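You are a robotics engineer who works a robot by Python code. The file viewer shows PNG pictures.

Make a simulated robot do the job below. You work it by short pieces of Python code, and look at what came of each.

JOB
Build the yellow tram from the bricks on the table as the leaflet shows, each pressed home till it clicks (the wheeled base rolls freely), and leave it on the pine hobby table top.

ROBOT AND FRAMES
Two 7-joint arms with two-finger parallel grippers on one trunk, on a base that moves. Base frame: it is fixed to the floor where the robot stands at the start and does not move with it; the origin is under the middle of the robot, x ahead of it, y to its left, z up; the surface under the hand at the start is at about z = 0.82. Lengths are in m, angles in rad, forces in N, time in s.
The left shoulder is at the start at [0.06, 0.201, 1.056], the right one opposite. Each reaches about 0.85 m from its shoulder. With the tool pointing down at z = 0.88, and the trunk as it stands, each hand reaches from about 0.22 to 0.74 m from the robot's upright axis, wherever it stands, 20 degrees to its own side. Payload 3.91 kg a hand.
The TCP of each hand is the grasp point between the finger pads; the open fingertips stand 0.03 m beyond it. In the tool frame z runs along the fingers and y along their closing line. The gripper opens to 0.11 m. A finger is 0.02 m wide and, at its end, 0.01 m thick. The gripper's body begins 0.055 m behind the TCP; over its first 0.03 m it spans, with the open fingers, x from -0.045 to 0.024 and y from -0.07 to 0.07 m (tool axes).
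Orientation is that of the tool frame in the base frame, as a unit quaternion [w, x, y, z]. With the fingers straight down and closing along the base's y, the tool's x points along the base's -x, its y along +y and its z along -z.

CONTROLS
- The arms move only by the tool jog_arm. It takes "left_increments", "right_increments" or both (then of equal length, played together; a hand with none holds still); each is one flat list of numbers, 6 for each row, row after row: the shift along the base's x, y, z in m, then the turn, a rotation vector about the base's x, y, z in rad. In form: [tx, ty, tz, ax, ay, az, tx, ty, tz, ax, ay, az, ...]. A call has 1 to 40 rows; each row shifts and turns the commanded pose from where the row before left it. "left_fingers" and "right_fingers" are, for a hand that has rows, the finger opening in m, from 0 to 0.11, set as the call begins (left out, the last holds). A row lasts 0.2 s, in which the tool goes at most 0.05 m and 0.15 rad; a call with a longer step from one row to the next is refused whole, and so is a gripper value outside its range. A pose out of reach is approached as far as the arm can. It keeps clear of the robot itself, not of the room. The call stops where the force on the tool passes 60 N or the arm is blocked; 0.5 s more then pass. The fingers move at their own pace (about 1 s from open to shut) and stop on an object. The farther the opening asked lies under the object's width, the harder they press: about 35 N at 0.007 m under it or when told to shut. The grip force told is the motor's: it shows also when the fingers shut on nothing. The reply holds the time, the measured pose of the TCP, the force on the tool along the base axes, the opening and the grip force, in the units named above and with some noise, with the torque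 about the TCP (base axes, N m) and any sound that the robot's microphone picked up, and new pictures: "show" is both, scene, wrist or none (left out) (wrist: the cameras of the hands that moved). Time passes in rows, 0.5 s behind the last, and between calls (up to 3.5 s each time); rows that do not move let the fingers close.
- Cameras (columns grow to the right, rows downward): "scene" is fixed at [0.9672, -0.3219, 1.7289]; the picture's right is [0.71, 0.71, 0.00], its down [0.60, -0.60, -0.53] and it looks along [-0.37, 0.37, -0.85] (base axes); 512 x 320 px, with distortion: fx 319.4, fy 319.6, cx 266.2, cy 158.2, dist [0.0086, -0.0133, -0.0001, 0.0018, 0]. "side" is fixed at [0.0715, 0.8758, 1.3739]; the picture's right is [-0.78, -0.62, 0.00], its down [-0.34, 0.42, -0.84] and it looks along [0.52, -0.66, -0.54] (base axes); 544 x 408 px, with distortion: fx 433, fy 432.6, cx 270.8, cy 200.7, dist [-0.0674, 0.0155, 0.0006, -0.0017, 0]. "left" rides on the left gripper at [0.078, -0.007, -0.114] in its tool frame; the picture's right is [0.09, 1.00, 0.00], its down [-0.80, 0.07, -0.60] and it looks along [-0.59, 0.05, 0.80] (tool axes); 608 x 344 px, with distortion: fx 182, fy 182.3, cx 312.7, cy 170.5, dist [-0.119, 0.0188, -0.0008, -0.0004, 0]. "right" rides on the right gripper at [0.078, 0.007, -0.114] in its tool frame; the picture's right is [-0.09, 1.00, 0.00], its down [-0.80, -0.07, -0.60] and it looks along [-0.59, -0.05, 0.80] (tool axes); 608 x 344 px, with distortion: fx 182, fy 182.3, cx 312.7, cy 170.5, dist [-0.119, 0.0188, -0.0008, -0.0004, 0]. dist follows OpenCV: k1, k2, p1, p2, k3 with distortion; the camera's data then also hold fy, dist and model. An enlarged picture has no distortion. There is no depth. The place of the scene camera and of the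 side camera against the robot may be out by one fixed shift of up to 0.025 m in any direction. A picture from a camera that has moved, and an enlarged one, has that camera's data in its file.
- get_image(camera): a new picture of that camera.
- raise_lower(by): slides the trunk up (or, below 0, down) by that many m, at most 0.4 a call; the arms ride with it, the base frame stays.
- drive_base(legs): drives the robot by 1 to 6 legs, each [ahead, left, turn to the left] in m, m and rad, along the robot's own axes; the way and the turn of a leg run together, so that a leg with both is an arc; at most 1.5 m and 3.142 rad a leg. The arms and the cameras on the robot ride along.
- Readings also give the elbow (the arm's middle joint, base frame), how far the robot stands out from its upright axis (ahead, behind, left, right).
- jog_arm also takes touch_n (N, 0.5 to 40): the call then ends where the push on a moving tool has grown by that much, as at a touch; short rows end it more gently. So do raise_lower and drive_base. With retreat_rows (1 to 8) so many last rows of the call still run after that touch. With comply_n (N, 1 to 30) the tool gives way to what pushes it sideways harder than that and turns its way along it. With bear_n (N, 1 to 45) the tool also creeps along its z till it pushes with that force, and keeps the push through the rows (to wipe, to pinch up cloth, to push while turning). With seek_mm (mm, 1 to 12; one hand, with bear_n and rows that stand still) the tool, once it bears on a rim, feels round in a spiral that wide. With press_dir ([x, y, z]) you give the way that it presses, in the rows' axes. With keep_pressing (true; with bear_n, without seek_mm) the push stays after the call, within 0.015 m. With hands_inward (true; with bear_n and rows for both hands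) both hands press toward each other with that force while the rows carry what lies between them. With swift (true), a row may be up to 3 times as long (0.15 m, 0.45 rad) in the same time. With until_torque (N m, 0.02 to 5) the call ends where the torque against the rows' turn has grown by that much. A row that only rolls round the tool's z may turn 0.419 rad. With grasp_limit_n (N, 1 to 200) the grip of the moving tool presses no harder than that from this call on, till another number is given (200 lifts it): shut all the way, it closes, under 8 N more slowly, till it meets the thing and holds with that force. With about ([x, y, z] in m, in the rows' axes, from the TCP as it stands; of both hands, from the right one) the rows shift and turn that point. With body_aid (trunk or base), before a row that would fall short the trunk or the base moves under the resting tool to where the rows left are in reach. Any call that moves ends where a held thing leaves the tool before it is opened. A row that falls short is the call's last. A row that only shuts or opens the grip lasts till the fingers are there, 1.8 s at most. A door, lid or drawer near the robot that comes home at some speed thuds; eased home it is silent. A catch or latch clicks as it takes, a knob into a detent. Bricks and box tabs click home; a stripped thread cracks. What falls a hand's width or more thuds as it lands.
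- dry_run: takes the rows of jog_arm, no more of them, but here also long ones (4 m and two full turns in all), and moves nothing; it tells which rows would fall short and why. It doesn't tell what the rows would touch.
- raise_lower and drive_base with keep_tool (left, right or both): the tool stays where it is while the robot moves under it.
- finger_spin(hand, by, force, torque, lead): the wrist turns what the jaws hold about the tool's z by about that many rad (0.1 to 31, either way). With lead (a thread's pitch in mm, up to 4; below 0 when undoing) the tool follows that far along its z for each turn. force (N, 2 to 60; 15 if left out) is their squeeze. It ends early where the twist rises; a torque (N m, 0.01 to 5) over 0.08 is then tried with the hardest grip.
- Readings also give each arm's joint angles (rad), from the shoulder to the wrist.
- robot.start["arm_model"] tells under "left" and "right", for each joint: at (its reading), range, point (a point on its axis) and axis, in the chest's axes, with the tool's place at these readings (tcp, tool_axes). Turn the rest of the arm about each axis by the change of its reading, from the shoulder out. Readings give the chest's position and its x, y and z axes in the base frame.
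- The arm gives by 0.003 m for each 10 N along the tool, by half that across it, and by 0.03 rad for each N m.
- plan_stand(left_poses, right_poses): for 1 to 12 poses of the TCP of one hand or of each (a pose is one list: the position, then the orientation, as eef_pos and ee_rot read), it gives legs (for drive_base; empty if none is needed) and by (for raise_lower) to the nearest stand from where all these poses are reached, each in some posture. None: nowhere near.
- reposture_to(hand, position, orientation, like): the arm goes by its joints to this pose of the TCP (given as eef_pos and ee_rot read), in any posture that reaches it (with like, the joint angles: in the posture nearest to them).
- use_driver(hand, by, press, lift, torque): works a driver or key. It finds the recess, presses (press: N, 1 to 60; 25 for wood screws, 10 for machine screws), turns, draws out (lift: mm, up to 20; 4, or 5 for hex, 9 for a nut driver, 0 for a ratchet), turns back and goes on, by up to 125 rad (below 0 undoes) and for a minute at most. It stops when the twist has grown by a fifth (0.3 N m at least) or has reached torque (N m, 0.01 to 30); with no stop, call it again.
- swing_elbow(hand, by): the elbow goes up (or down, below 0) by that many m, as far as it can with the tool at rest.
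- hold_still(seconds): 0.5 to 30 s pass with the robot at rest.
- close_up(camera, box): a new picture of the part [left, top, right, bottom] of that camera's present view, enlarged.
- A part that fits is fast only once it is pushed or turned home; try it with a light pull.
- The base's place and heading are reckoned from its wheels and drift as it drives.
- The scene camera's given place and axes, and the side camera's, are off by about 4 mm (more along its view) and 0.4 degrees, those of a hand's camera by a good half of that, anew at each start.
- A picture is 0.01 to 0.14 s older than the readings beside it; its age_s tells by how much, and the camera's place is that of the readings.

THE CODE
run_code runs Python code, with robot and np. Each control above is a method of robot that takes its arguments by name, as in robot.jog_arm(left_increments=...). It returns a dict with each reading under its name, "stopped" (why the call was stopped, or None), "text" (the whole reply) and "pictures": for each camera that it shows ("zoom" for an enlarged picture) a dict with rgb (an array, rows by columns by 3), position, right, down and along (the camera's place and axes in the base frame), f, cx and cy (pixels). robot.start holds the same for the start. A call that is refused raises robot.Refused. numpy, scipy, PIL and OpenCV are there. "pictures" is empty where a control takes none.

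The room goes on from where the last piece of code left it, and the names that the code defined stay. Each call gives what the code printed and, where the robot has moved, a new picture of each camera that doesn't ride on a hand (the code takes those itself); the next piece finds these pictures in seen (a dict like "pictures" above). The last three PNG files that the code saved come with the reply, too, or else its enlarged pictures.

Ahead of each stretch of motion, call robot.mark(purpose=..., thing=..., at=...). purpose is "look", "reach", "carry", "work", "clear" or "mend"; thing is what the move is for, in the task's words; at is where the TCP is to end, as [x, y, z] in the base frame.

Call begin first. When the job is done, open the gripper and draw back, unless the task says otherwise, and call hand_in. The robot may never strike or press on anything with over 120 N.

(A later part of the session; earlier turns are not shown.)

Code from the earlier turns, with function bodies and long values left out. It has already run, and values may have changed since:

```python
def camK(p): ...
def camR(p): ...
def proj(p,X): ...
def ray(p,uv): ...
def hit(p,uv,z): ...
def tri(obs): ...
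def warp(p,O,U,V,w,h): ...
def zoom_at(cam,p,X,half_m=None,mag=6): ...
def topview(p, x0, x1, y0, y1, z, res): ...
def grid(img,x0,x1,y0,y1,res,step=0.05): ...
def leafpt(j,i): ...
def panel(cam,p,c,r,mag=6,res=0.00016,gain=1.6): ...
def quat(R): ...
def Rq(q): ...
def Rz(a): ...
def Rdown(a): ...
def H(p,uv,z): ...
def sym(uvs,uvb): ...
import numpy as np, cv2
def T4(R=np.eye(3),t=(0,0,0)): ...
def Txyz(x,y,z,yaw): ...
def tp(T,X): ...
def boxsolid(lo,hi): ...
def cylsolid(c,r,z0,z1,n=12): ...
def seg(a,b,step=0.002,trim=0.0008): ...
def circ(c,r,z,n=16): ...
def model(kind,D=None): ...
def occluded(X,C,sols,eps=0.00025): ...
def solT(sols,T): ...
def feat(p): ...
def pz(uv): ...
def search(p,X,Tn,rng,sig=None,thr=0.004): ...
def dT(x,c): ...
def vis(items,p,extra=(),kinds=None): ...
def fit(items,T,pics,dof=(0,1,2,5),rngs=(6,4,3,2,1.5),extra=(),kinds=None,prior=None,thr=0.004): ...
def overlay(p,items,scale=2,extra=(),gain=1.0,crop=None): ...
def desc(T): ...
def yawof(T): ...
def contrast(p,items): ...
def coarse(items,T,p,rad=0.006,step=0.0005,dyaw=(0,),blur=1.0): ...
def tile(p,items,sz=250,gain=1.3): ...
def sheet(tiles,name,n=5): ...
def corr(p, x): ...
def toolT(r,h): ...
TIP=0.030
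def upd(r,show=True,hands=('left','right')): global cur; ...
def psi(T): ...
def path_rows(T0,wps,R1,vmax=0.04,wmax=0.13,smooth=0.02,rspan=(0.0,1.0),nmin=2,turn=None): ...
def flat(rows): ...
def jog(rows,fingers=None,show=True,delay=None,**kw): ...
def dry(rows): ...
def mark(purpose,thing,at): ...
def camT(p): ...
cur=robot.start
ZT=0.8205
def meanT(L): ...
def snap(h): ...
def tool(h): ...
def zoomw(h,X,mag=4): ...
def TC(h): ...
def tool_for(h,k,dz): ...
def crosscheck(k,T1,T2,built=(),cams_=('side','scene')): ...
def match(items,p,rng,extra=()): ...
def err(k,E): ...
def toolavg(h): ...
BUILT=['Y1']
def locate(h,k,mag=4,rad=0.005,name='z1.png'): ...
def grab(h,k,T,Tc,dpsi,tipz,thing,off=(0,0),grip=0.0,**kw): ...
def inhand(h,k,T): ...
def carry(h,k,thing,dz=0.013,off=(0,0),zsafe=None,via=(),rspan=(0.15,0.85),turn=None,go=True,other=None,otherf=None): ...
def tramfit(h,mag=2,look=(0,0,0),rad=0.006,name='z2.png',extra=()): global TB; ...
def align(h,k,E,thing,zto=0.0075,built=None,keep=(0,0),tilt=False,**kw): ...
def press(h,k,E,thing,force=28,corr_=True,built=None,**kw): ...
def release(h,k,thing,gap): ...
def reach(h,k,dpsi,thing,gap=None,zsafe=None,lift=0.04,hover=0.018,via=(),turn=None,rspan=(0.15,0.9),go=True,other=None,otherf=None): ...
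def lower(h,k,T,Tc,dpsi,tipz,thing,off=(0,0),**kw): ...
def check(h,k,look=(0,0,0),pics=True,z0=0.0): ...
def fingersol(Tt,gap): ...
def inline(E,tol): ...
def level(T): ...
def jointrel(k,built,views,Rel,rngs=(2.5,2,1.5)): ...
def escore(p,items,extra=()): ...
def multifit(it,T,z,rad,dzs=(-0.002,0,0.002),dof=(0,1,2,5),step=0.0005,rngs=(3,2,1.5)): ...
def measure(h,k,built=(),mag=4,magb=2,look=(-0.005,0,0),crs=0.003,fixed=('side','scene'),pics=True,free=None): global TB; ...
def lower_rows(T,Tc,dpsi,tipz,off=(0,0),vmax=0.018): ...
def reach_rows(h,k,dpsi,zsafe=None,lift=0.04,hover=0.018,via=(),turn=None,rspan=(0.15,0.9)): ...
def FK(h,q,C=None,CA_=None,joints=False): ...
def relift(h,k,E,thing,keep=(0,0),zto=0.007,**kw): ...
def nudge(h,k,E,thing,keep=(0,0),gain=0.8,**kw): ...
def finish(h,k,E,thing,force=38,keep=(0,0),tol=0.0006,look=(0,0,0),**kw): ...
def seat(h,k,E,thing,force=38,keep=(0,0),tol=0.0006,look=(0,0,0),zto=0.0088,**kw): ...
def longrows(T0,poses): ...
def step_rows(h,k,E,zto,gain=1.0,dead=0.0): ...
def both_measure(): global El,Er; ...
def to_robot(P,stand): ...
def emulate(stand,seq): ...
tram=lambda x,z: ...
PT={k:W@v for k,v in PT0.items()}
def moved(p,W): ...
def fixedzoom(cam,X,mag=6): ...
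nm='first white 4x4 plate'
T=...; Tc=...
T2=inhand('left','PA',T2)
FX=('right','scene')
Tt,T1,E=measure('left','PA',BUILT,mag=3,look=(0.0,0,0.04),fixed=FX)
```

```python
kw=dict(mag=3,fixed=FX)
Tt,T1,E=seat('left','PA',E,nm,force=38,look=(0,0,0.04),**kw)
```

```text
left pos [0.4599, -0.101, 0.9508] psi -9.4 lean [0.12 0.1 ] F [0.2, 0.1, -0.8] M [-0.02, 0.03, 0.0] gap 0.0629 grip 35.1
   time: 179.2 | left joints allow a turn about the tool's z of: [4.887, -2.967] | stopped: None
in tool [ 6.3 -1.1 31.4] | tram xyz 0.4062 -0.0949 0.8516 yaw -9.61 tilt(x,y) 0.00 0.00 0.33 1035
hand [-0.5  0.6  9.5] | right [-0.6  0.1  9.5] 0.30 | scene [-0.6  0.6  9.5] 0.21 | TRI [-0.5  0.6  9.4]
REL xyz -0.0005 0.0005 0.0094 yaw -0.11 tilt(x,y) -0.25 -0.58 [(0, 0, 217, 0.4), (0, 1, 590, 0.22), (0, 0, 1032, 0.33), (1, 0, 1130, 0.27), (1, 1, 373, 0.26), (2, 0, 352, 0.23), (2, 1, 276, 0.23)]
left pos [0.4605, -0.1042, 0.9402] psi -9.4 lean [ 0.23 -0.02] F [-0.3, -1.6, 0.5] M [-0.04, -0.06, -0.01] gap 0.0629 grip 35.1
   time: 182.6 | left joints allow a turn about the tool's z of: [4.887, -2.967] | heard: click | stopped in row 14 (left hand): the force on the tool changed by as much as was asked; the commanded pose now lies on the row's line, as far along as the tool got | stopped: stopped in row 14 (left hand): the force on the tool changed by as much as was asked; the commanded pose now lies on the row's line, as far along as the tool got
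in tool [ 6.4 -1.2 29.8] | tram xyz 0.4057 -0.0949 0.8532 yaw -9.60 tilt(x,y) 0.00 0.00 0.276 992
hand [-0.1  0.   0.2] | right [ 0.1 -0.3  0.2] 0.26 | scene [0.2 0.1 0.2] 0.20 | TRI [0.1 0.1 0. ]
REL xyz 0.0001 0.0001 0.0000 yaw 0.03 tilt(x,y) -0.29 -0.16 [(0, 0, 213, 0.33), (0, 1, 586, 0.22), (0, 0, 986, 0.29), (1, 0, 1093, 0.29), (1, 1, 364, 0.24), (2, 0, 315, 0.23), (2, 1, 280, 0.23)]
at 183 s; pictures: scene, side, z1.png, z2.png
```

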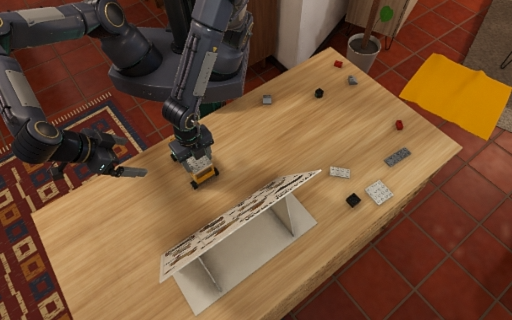

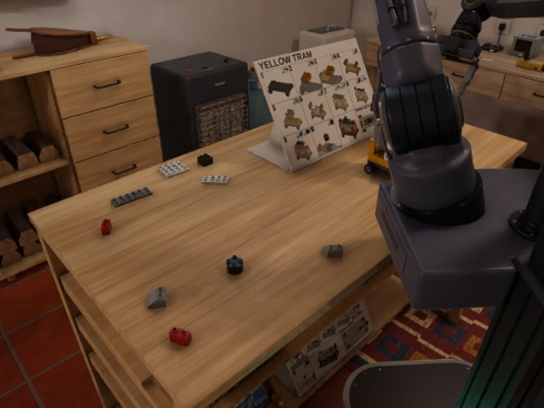

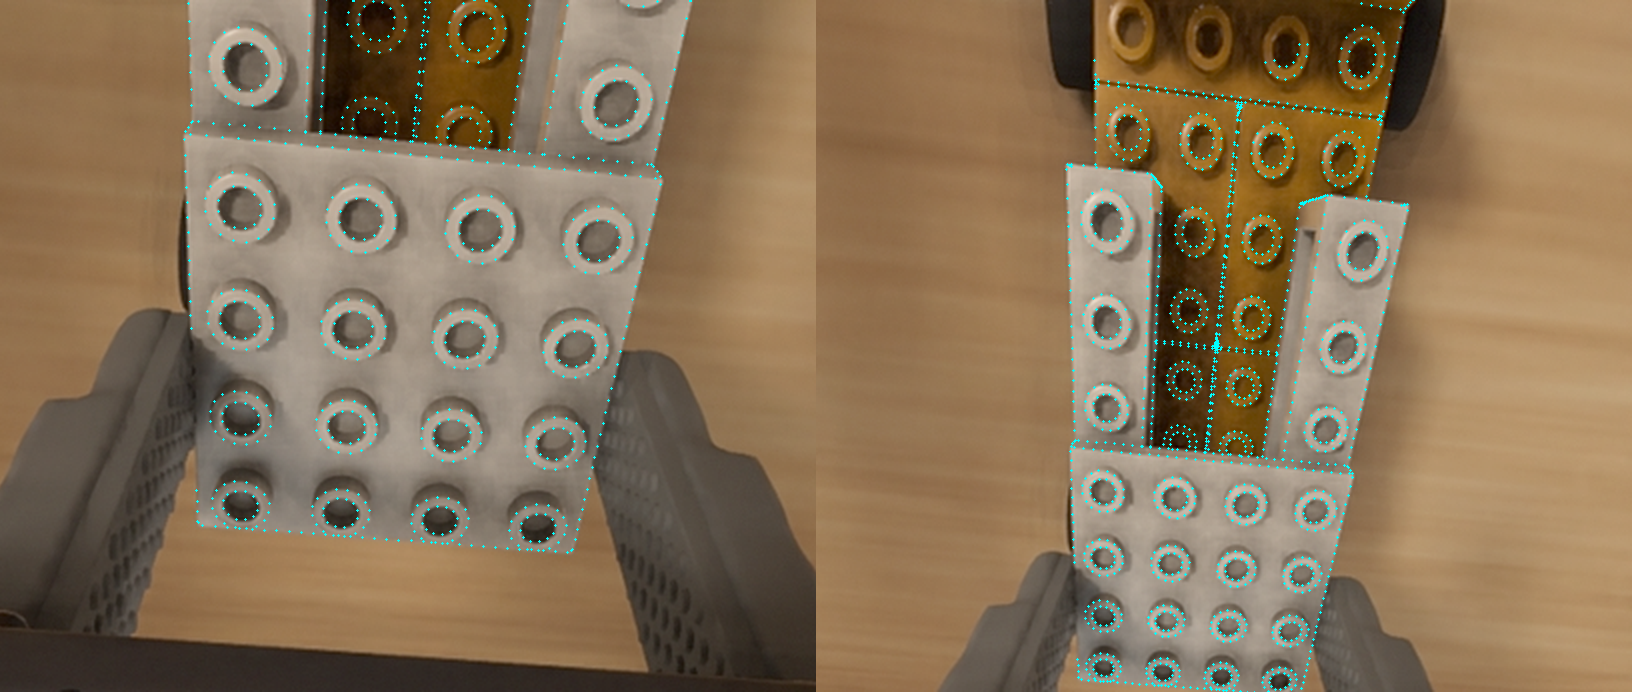

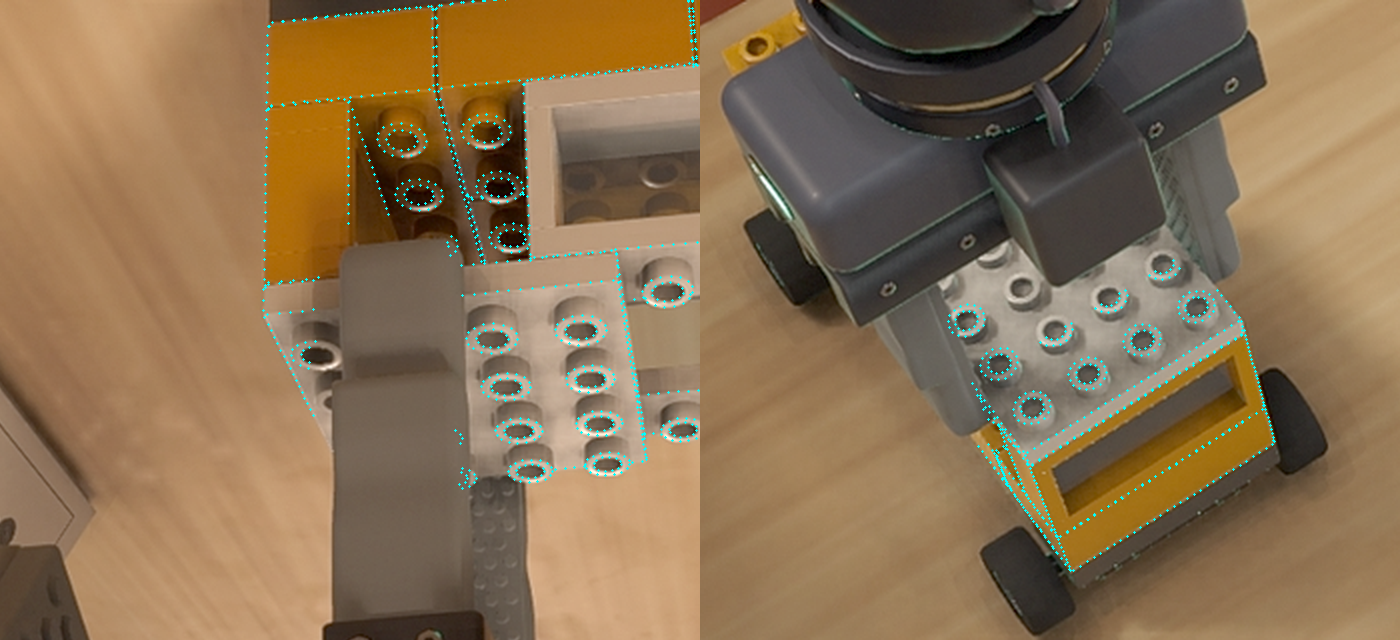

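```python
release('left','PA',nm,0.084)
nm='white 2x4 plate'
print(desc(PT['PM']))
T,Tc=reach('left','PM',-np.pi/2,nm,gap=0.084,lift=0.04,via=[(0.54,0.14,0.975)])
```

```text
xyz 0.7709 0.2121 0.8205 yaw 31.66 tilt(x,y) 0.00 0.00
19 rows [0.7709 0.2121 0.8789] every row is in reach
left pos [0.7699, 0.2115, 0.8786] psi -58.0 lean [-0.16 -0.04] F [0.4, 0.5, -0.2] M [-0.02, 0.01, -0.03] gap 0.0835 grip 0.1
   time: 187.8 | left joints allow a turn about the tool's z of: [2.618, -4.538] | stopped: None
PM xyz 0.7723 0.2123 0.8219 yaw 31.55 tilt(x,y) 0.00 0.00 0.257 356 was [0.7709 0.2121]
at 188 s; pictures: scene, side, z1.png
```

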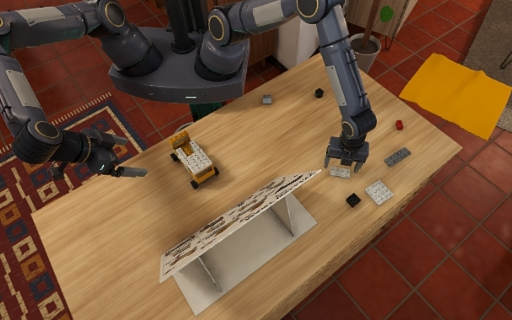

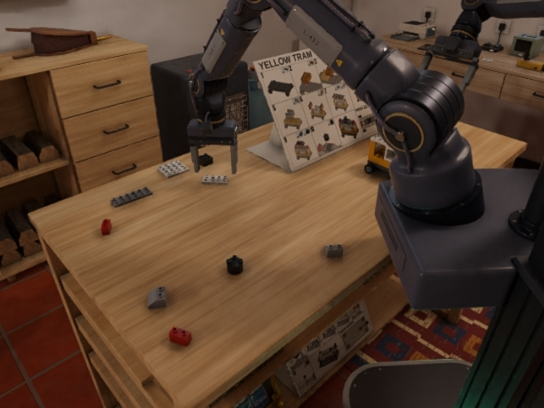

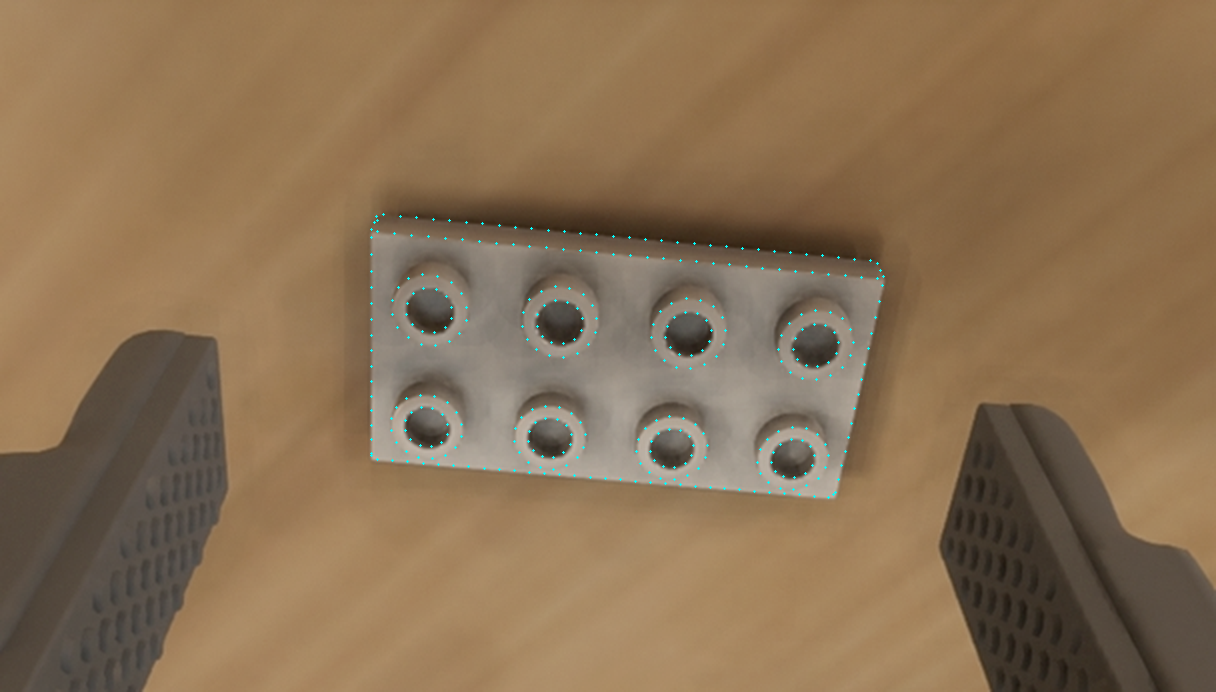

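```python
def pick(h,k,T,Tc,dpsi,tipz,thing,off=(0,0),**kw):
    T=T.copy(); T[2,3]=0.5*(T[2,3]+ZT)
    tg=tp(T,[off[0],off[1],0]); tg[2]=T[2,3]+tipz+TIP
    ps=yawof(T)+dpsi; ps=psi(Tc)+(ps-psi(Tc)+np.pi)%(2*np.pi)-np.pi
    mark('reach',thing,tg); dz=Tc[2,3]-tg[2]
    rows=path_rows(Tc,[tg+[0,0,dz*0.5],tg],Rdown(ps),vmax=0.014,smooth=0.004,rspan=(0,0.6))
    r=jog({h:rows},**kw)
    if r['stopped']: print('STOPPED'); return inhand(h,k,T)
    jog({h:np.zeros(6)},{h:0.0})
    return inhand(h,k,T)
T2=pick('left','PM',T,Tc,-np.pi/2,0.0008,nm,touch_n=3)
rows=carry('left','PM',nm,dz=0.014,off=(-0.002,0),via=[(0.54,0.14,0.985)],go=False)
```

```text
left pos [0.7712, 0.2122, 0.8496] psi -58.6 lean [0. 0.] F [-0.3, -0.8, -0.2] M [-0.02, 0.0, 0.0] gap 0.0835 grip 0.0
   time: 189.5 | left joints allow a turn about the tool's z of: [2.618, -4.538] | stopped: None
left pos [0.7716, 0.2117, 0.8496] psi -58.4 lean [0.06 0.1 ] F [-0.6, 0.1, 1.1] M [-0.04, 0.06, -0.01] gap 0.0626 grip 34.7
   time: 190.8 | left joints allow a turn about the tool's z of: [2.618, -4.538] | stopped: None
held xyz 0.7706 0.2123 0.8215 yaw 31.28 tilt(x,y) 0.00 0.00 0.284 | in tool [ 0.9 -1.2 29.2] tilt [-0.03 -0.07]
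23 rows; psi -9.4 [ 0.4048 -0.0936  0.954 ] every row is in reach
at 191 s; pictures: scene, side, z1.png
```

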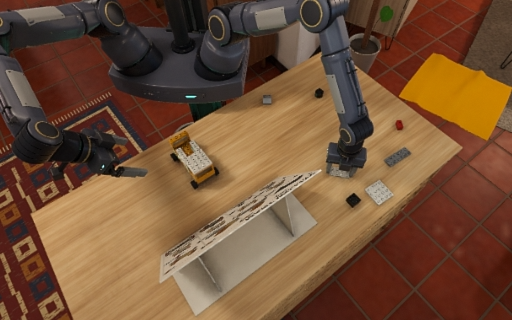

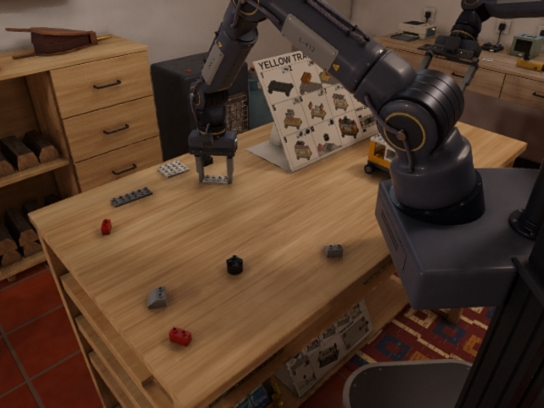

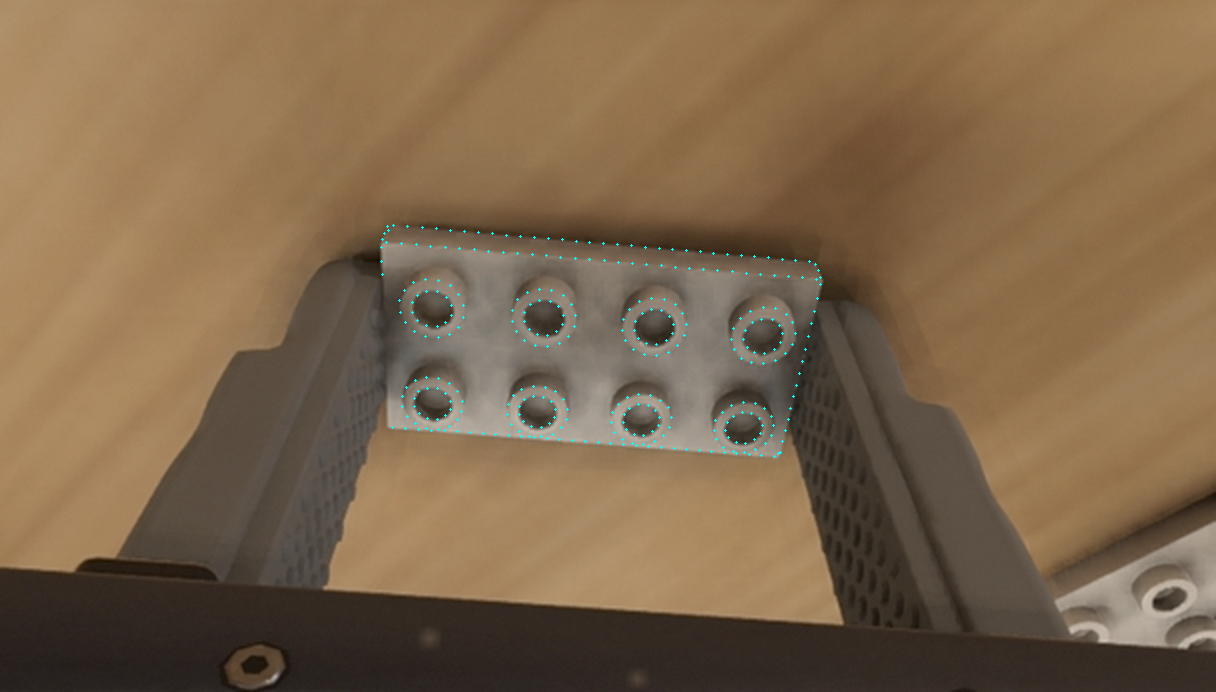

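```python
rows=carry('left','PM',nm,dz=0.015,off=(-0.002,0),via=[(0.54,0.14,0.985)])
Tt,T1,E=measure('left','PM',BUILT,mag=3,look=(-0.02,0,0.04),fixed=FX)
```

```text
23 rows; psi -9.4 [ 0.4048 -0.0936  0.955 ] every row is in reach
left pos [0.4041, -0.0946, 0.9547] psi -9.4 lean [0.14 0.33] F [0.0, -0.3, -0.9] M [0.0, 0.0, -0.01] gap 0.0626 grip 34.9
   time: 195.7 | left joints allow a turn about the tool's z of: [5.061, -2.967] | stopped: None
in tool [ 0.7 -1.2 29.3] | tram xyz 0.4056 -0.0946 0.8528 yaw -9.54 tilt(x,y) 0.00 0.00 0.306 1372
hand [ 0.5  3.1 15.5] | right [ 0.4  3.2 15.5] 0.30 | scene [ 0.6  3.  15.5] 0.28 | TRI [ 0.6  3.1 15.4]
REL xyz 0.0005 0.0031 0.0154 yaw -0.12 tilt(x,y) -0.22 0.50 [(0, 0, 776, 0.27), (0, 1, 337, 0.22), (0, 0, 1364, 0.31), (1, 0, 1662, 0.28), (1, 1, 98, 0.39), (2, 0, 1050, 0.19), (2, 1, 209, 0.29)]
at 196 s; pictures: scene, side, z1.png, z2.png
```

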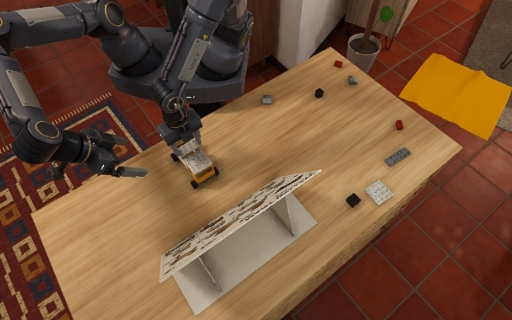

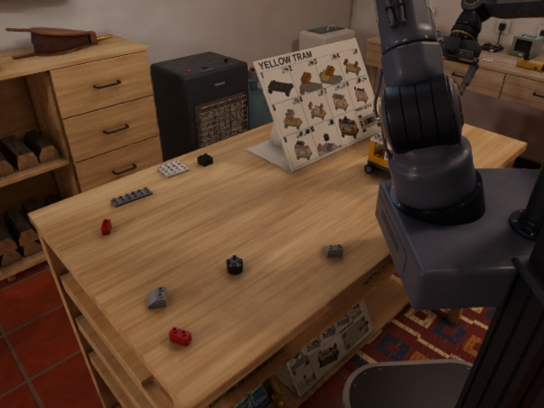

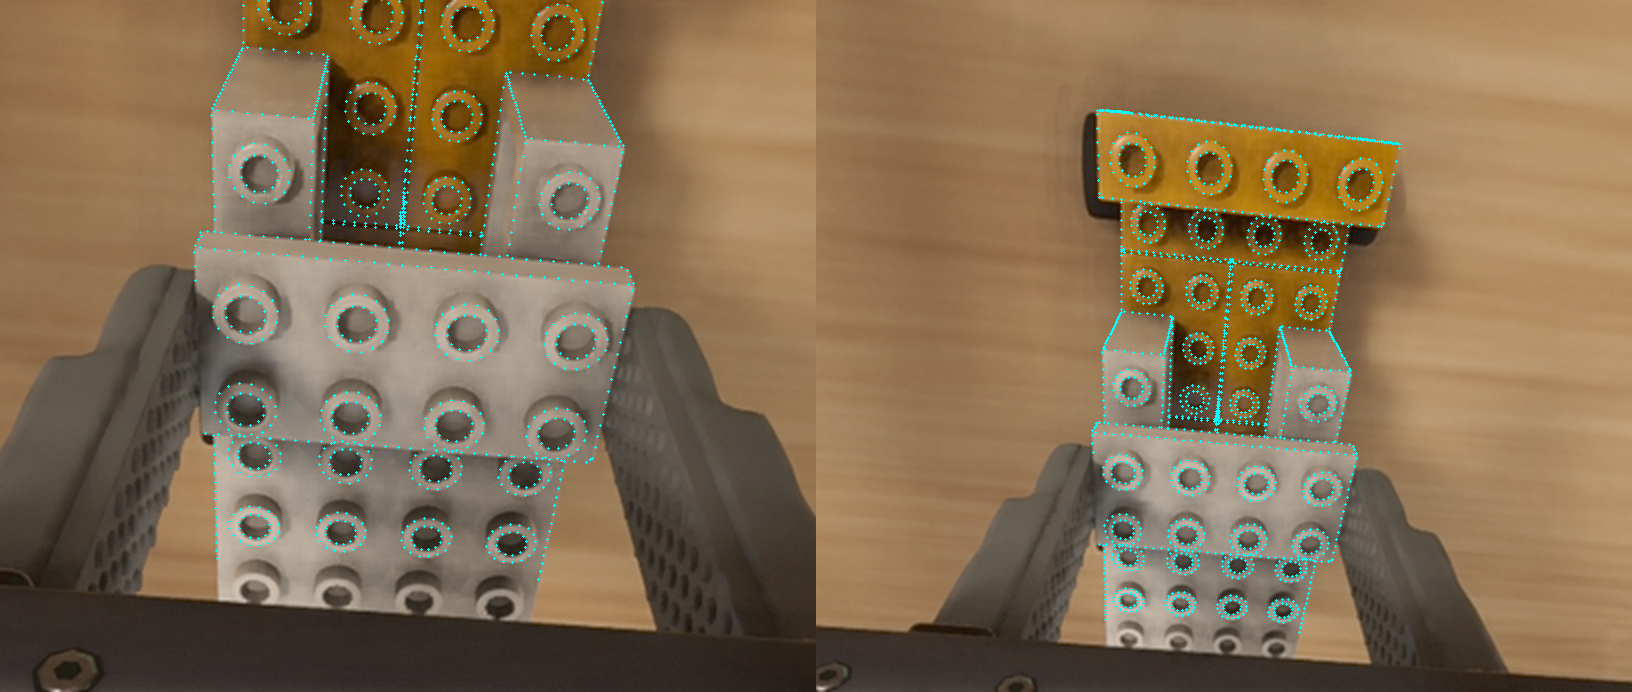

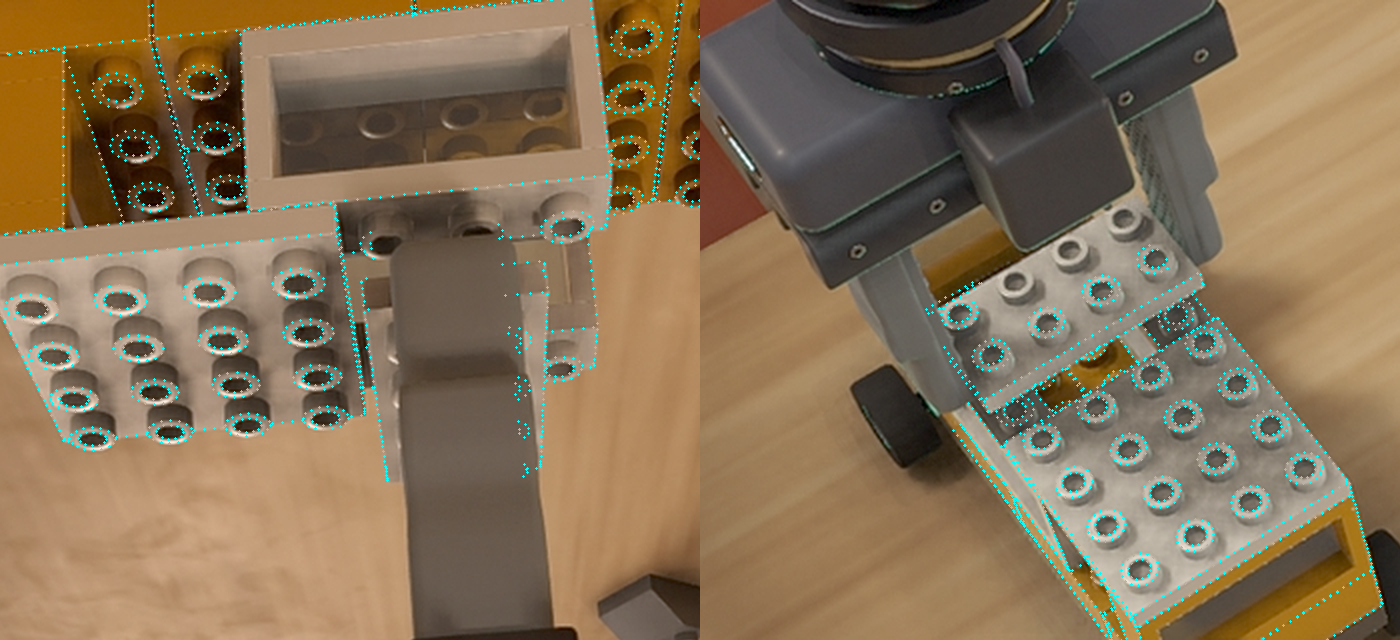

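```python
Tt,T1,E=align('left','PM',E,nm,keep=(-0.0004,0),look=(-0.02,0,0.04),zto=0.009,pics=False,**kw)
```

```text
left pos [0.4068, -0.0951, 0.9492] psi -9.4 lean [0.14 0.33] F [-1.0, 0.6, 0.2] M [0.01, -0.02, 0.02] gap 0.0626 grip 34.5
   time: 196.9 | left joints allow a turn about the tool's z of: [5.061, -2.967] | stopped: None
in tool [ 0.7 -1.1 29.3] | tram xyz 0.4060 -0.0943 0.8525 yaw -9.50 tilt(x,y) 0.00 0.00 0.27 1226
hand [-0.8  0.1  9.7] | right [-0.5  0.1  9.7] 0.39 | scene [-0.7 -0.3  9.7] 0.28 | TRI [-0.7  0.   9.6]
REL xyz -0.0008 -0.0000 0.0095 yaw -0.12 tilt(x,y) -0.27 0.56 [(0, 0, 751, 0.24), (0, 1, 339, 0.23), (0, 0, 1226, 0.28), (1, 0, 1707, 0.26), (1, 1, 93, 0.6), (2, 0, 1055, 0.2), (2, 1, 220, 0.22)]
at 197 s; pictures: scene, side, z1.png
```

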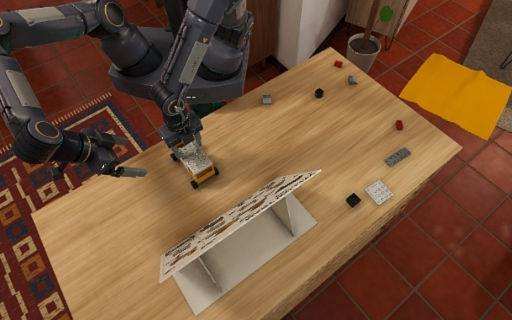

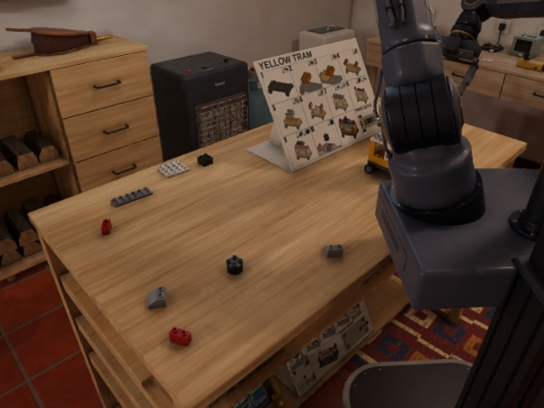

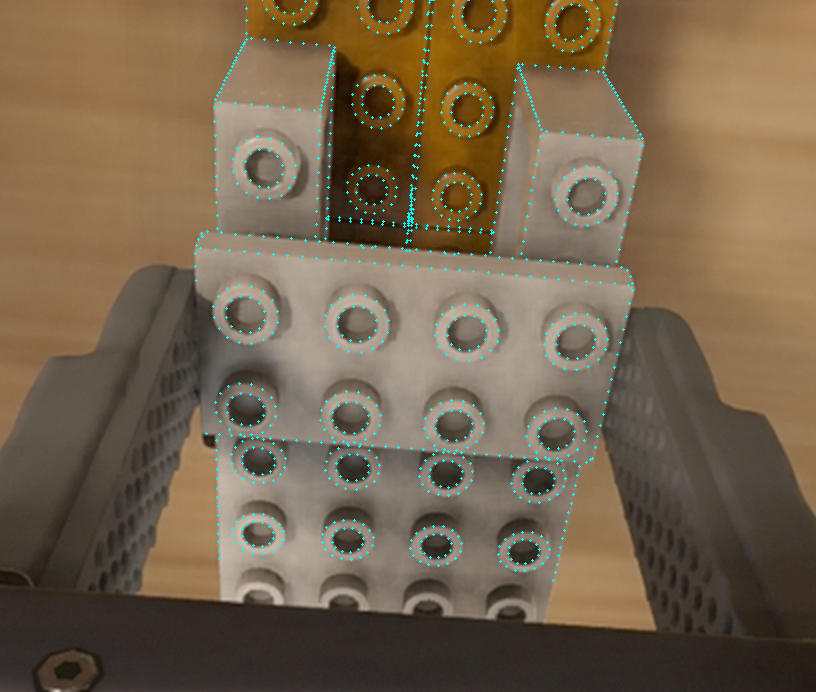

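```python
Tt,T1,E=nudge('left','PM',E,nm,keep=(-0.0003,0),look=(-0.02,0,0.04),pics=False,**kw)
if inline(E,0.0006) and E[1,3]>-0.00015:
    Tt,T1,E=press('left','PM',E,nm,force=34,corr_=False,look=(-0.02,0,0.04),**kw)
```

```text
left pos [0.4074, -0.0943, 0.9481] psi -9.4 lean [0.14 0.33] F [0.7, 0.2, -0.2] M [-0.03, -0.03, -0.02] gap 0.0626 grip 35.1
   time: 197.6 | left joints allow a turn about the tool's z of: [5.061, -2.967] | stopped: None
in tool [ 0.7 -1.1 29.2] | tram xyz 0.4052 -0.0956 0.8522 yaw -9.69 tilt(x,y) 0.00 0.00 0.277 1216
hand [-0.6 -0.1  7.9] | right [-0.6 -0.1  7.9] 0.37 | scene [-0.6  0.2  7.9] 0.27 | TRI [-0.6  0.   8. ]
REL xyz -0.0007 0.0000 0.0081 yaw -0.20 tilt(x,y) -0.17 0.74 [(0, 0, 755, 0.24), (0, 1, 337, 0.21), (0, 0, 1217, 0.3), (1, 0, 1737, 0.28), (1, 1, 91, 0.47), (2, 0, 1077, 0.2), (2, 1, 217, 0.23)]
at 198 s; pictures: scene, side, z1.png
```

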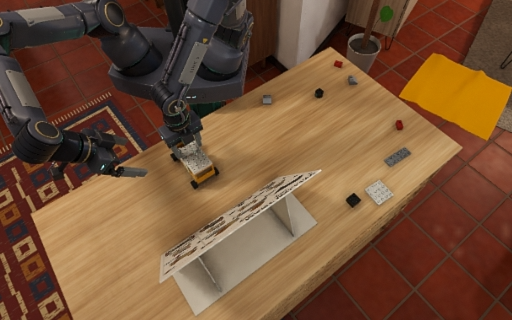

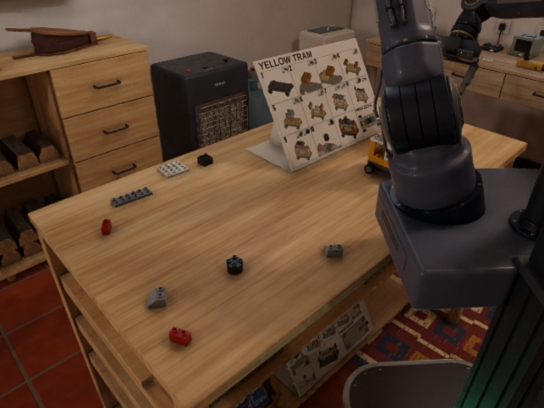

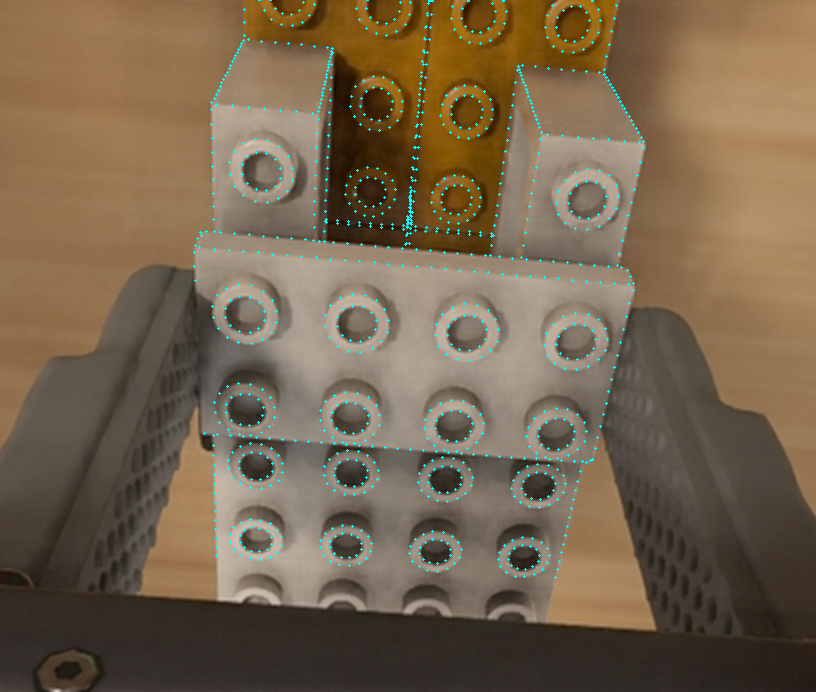

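```python
Tt,T1,E=nudge('left','PM',E,nm,keep=(-0.0003,0),look=(-0.02,0,0.04),pics=False,**kw)
if inline(E,0.0006) and E[1,3]>-0.00015:
    Tt,T1,E=press('left','PM',E,nm,force=34,corr_=False,look=(-0.02,0,0.04),**kw)
```

```text
left pos [0.4061, -0.094, 0.9447] psi -9.5 lean [0.15 0.45] F [0.4, 0.0, -0.5] M [-0.02, -0.01, 0.0] gap 0.0626 grip 35.2
   time: 198.3 | left joints allow a turn about the tool's z of: [5.061, -2.967] | stopped: None
in tool [ 0.7 -1.2 29.3] | tram xyz 0.4043 -0.0953 0.8524 yaw -9.52 tilt(x,y) 0.00 0.00 0.274 1210
hand [-0.3 -0.2  5.8] | right [-0.4 -0.1  5.8] 0.39 | scene [-0.3 -0.1  5.8] 0.28 | TRI [-0.3 -0.1  5.7]
REL xyz -0.0004 -0.0001 0.0058 yaw -0.12 tilt(x,y) -0.37 0.61 [(0, 0, 736, 0.24), (0, 1, 337, 0.21), (0, 0, 1206, 0.29), (1, 0, 1789, 0.27), (1, 1, 103, 0.4), (2, 0, 1065, 0.2), (2, 1, 209, 0.28)]
left pos [0.4075, -0.0953, 0.9397] psi -9.4 lean [-0.01 -0.11] F [0.9, -2.2, 1.8] M [0.01, 0.07, 0.07] gap 0.0626 grip 35.7
   time: 201.1 | left joints allow a turn about the tool's z of: [5.061, -2.967] | heard: click | stopped in row 11 (left hand): the force on the tool changed by as much as was asked; the commanded pose now lies on the row's line, as far along as the tool got | stopped: stopped in row 11 (left hand): the force on the tool changed by as much as was asked; the commanded pose now lies on the row's line, as far along as the tool got
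in tool [ 0.8 -1.2 29.3] | tram xyz 0.4061 -0.0963 0.8530 yaw -9.68 tilt(x,y) 0.00 0.00 0.292 1173
hand [ 0.1  0.  -0. ] | right [ 0.2  0.1 -0. ] 0.38 | scene [ 0.   0.1 -0. ] 0.28 | TRI [0.1 0.  0. ]
REL xyz -0.0000 0.0000 0.0001 yaw -0.09 tilt(x,y) 0.03 0.34 [(0, 0, 739, 0.26), (0, 1, 336, 0.21), (0, 0, 1173, 0.31), (1, 0, 1865, 0.28), (1, 1, 94, 0.39), (2, 0, 1045, 0.19), (2, 1, 183, 0.29)]
at 201 s; pictures: scene, side, z1.png, z2.png
```

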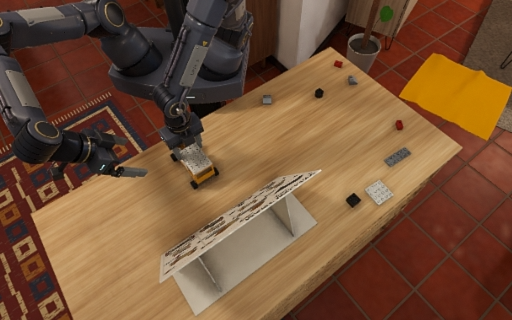

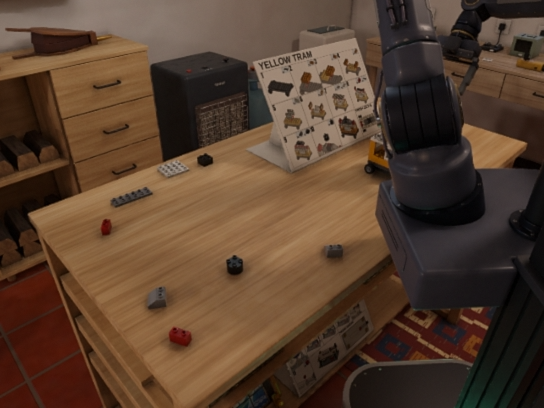

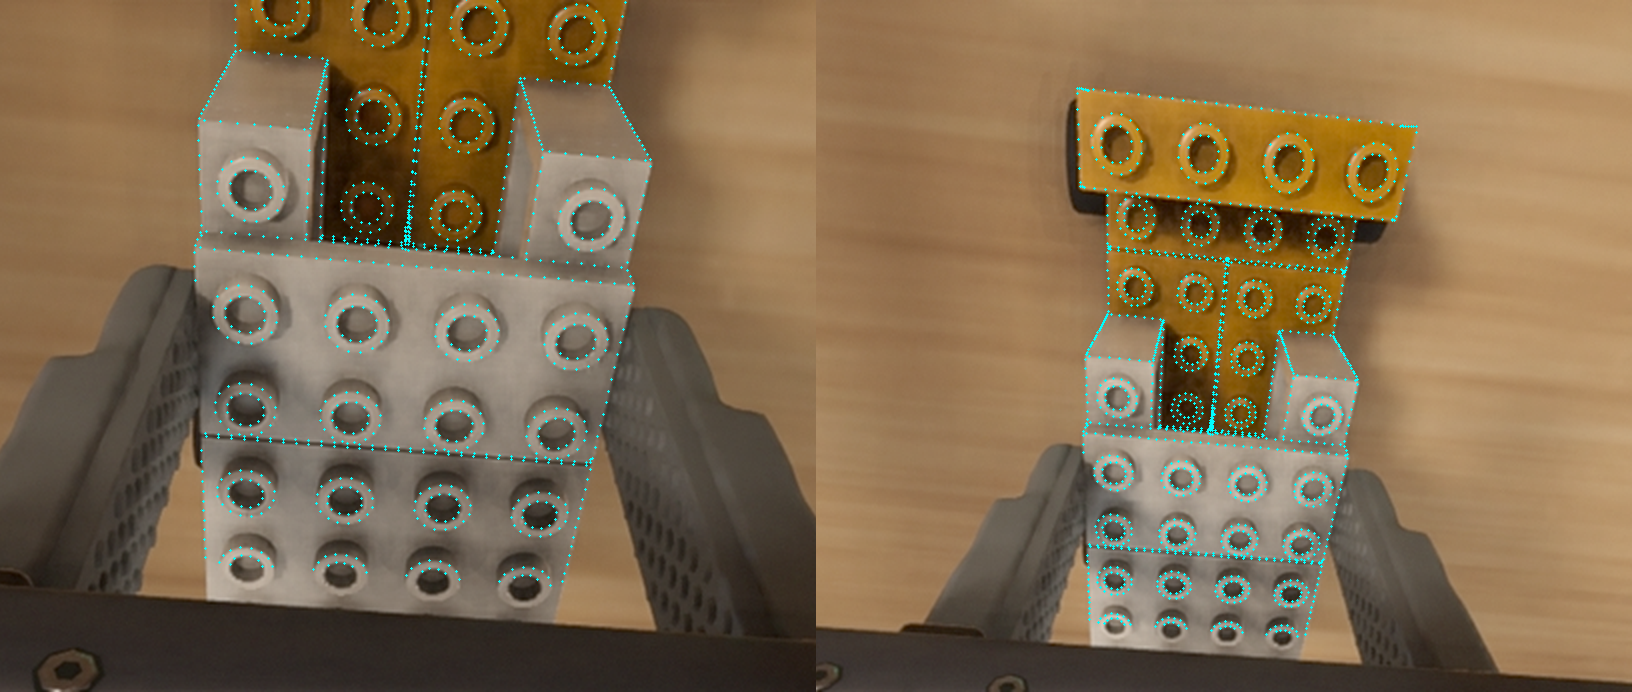

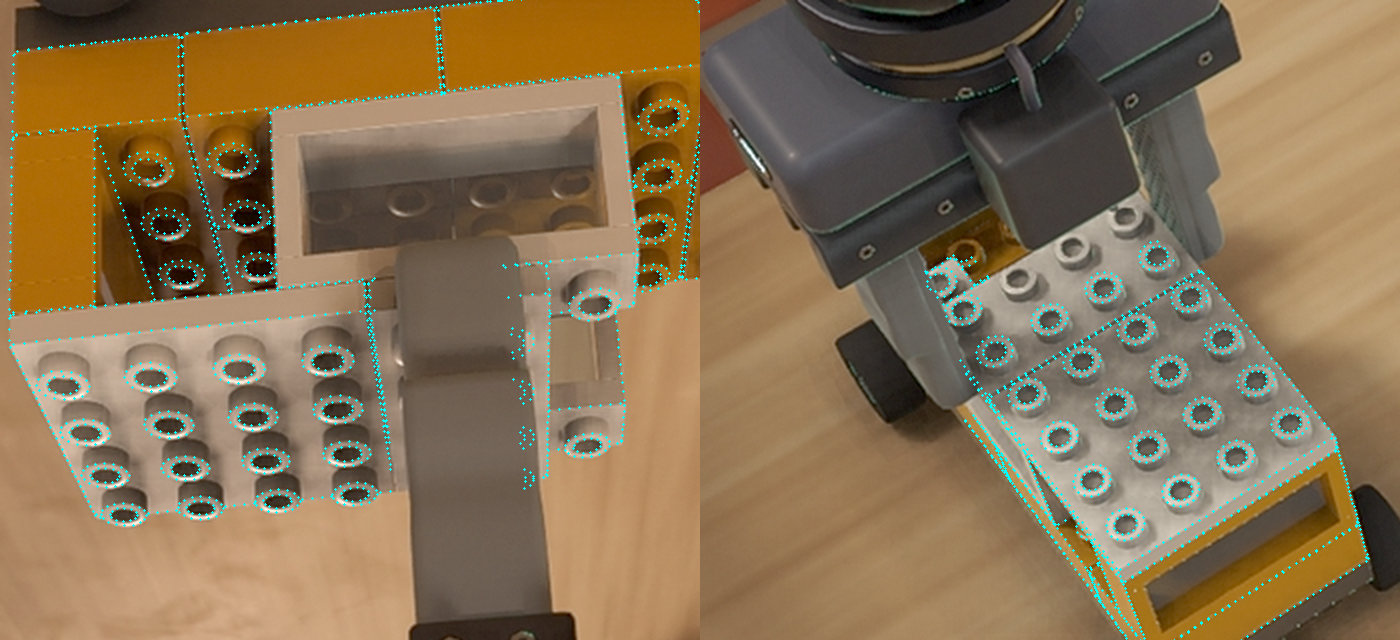

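```python
release('left','PM',nm,0.082)
nm='second white 4x4 plate'
print(desc(PT['PB']))
res=reach('left','PB',0,nm,gap=0.082,lift=0.04,via=[(0.54,0.14,0.975),(0.70,0.225,0.955)])
T,Tc=res
```

```text
xyz 0.9030 0.2364 0.8205 yaw -14.17 tilt(x,y) 0.00 0.00
21 rows [0.903  0.2364 0.8789] every row is in reach
left pos [0.9046, 0.2348, 0.8769] psi -14.4 lean [0.26 0.2 ] F [0.1, 0.2, -0.3] M [0.01, -0.01, 0.01] gap 0.0815 grip 0.1
   time: 207.1 | left joints allow a turn about the tool's z of: [2.967, -3.316] | stopped: None
PB xyz 0.9048 0.2361 0.8200 yaw -14.27 tilt(x,y) 0.00 0.00 0.25 612 was [0.903  0.2364]
at 207 s; pictures: scene, side, z1.png
```

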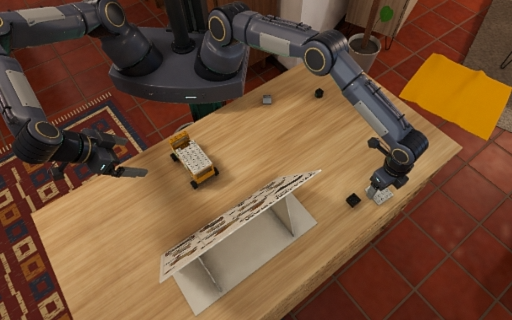

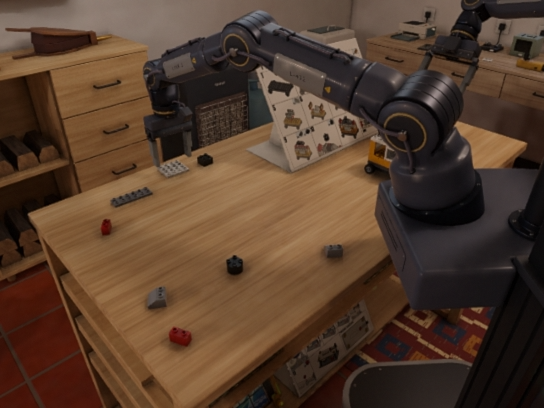

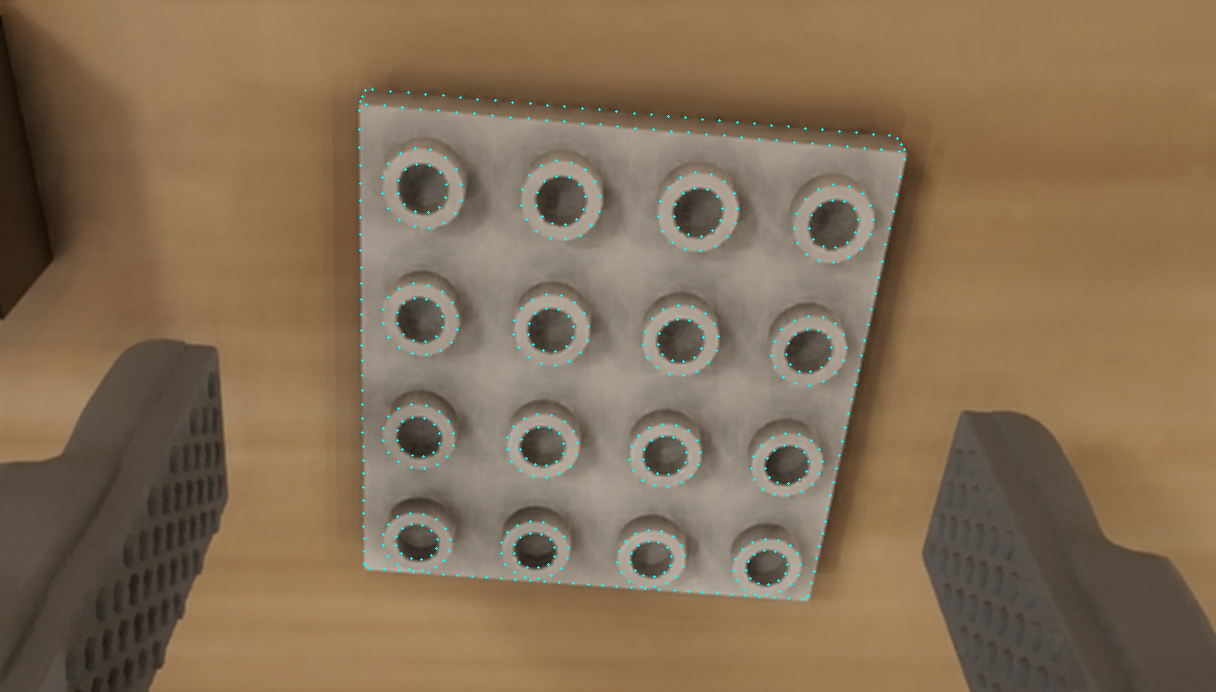

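```python
T2=pick('left','PB',T,Tc,0,0.0008,nm,off=(-0.006,0),touch_n=3)
rows=carry('left','PB',nm,dz=0.015,off=(-0.002,0),via=[(0.70,0.225,0.965),(0.52,0.13,0.99)],zsafe=None,go=False)
```

```text
left pos [0.8987, 0.2393, 0.8524] psi -14.4 lean [-0.16 -0.33] F [-0.2, 0.3, -0.1] M [0.0, 0.01, 0.02] gap 0.0815 grip 0.1
   time: 208.6 | left joints allow a turn about the tool's z of: [2.967, -3.316] | stopped: None
left pos [0.8977, 0.2396, 0.8526] psi -14.2 lean [-0.04 -0.34] F [0.3, -1.0, 2.3] M [0.08, 0.03, 0.0] gap 0.0626 grip 34.7
   time: 209.9 | left joints allow a turn about the tool's z of: [2.967, -3.316] | stopped: None
held xyz 0.9036 0.2346 0.8210 yaw -14.25 tilt(x,y) 0.00 0.00 0.207 | in tool [-6.4 -1.2 31.7] tilt [ 0.02 -0.39]
25 rows; psi -9.7 [ 0.3506 -0.0857  0.9573] every row is in reach
at 210 s; pictures: scene, side, z1.png
```

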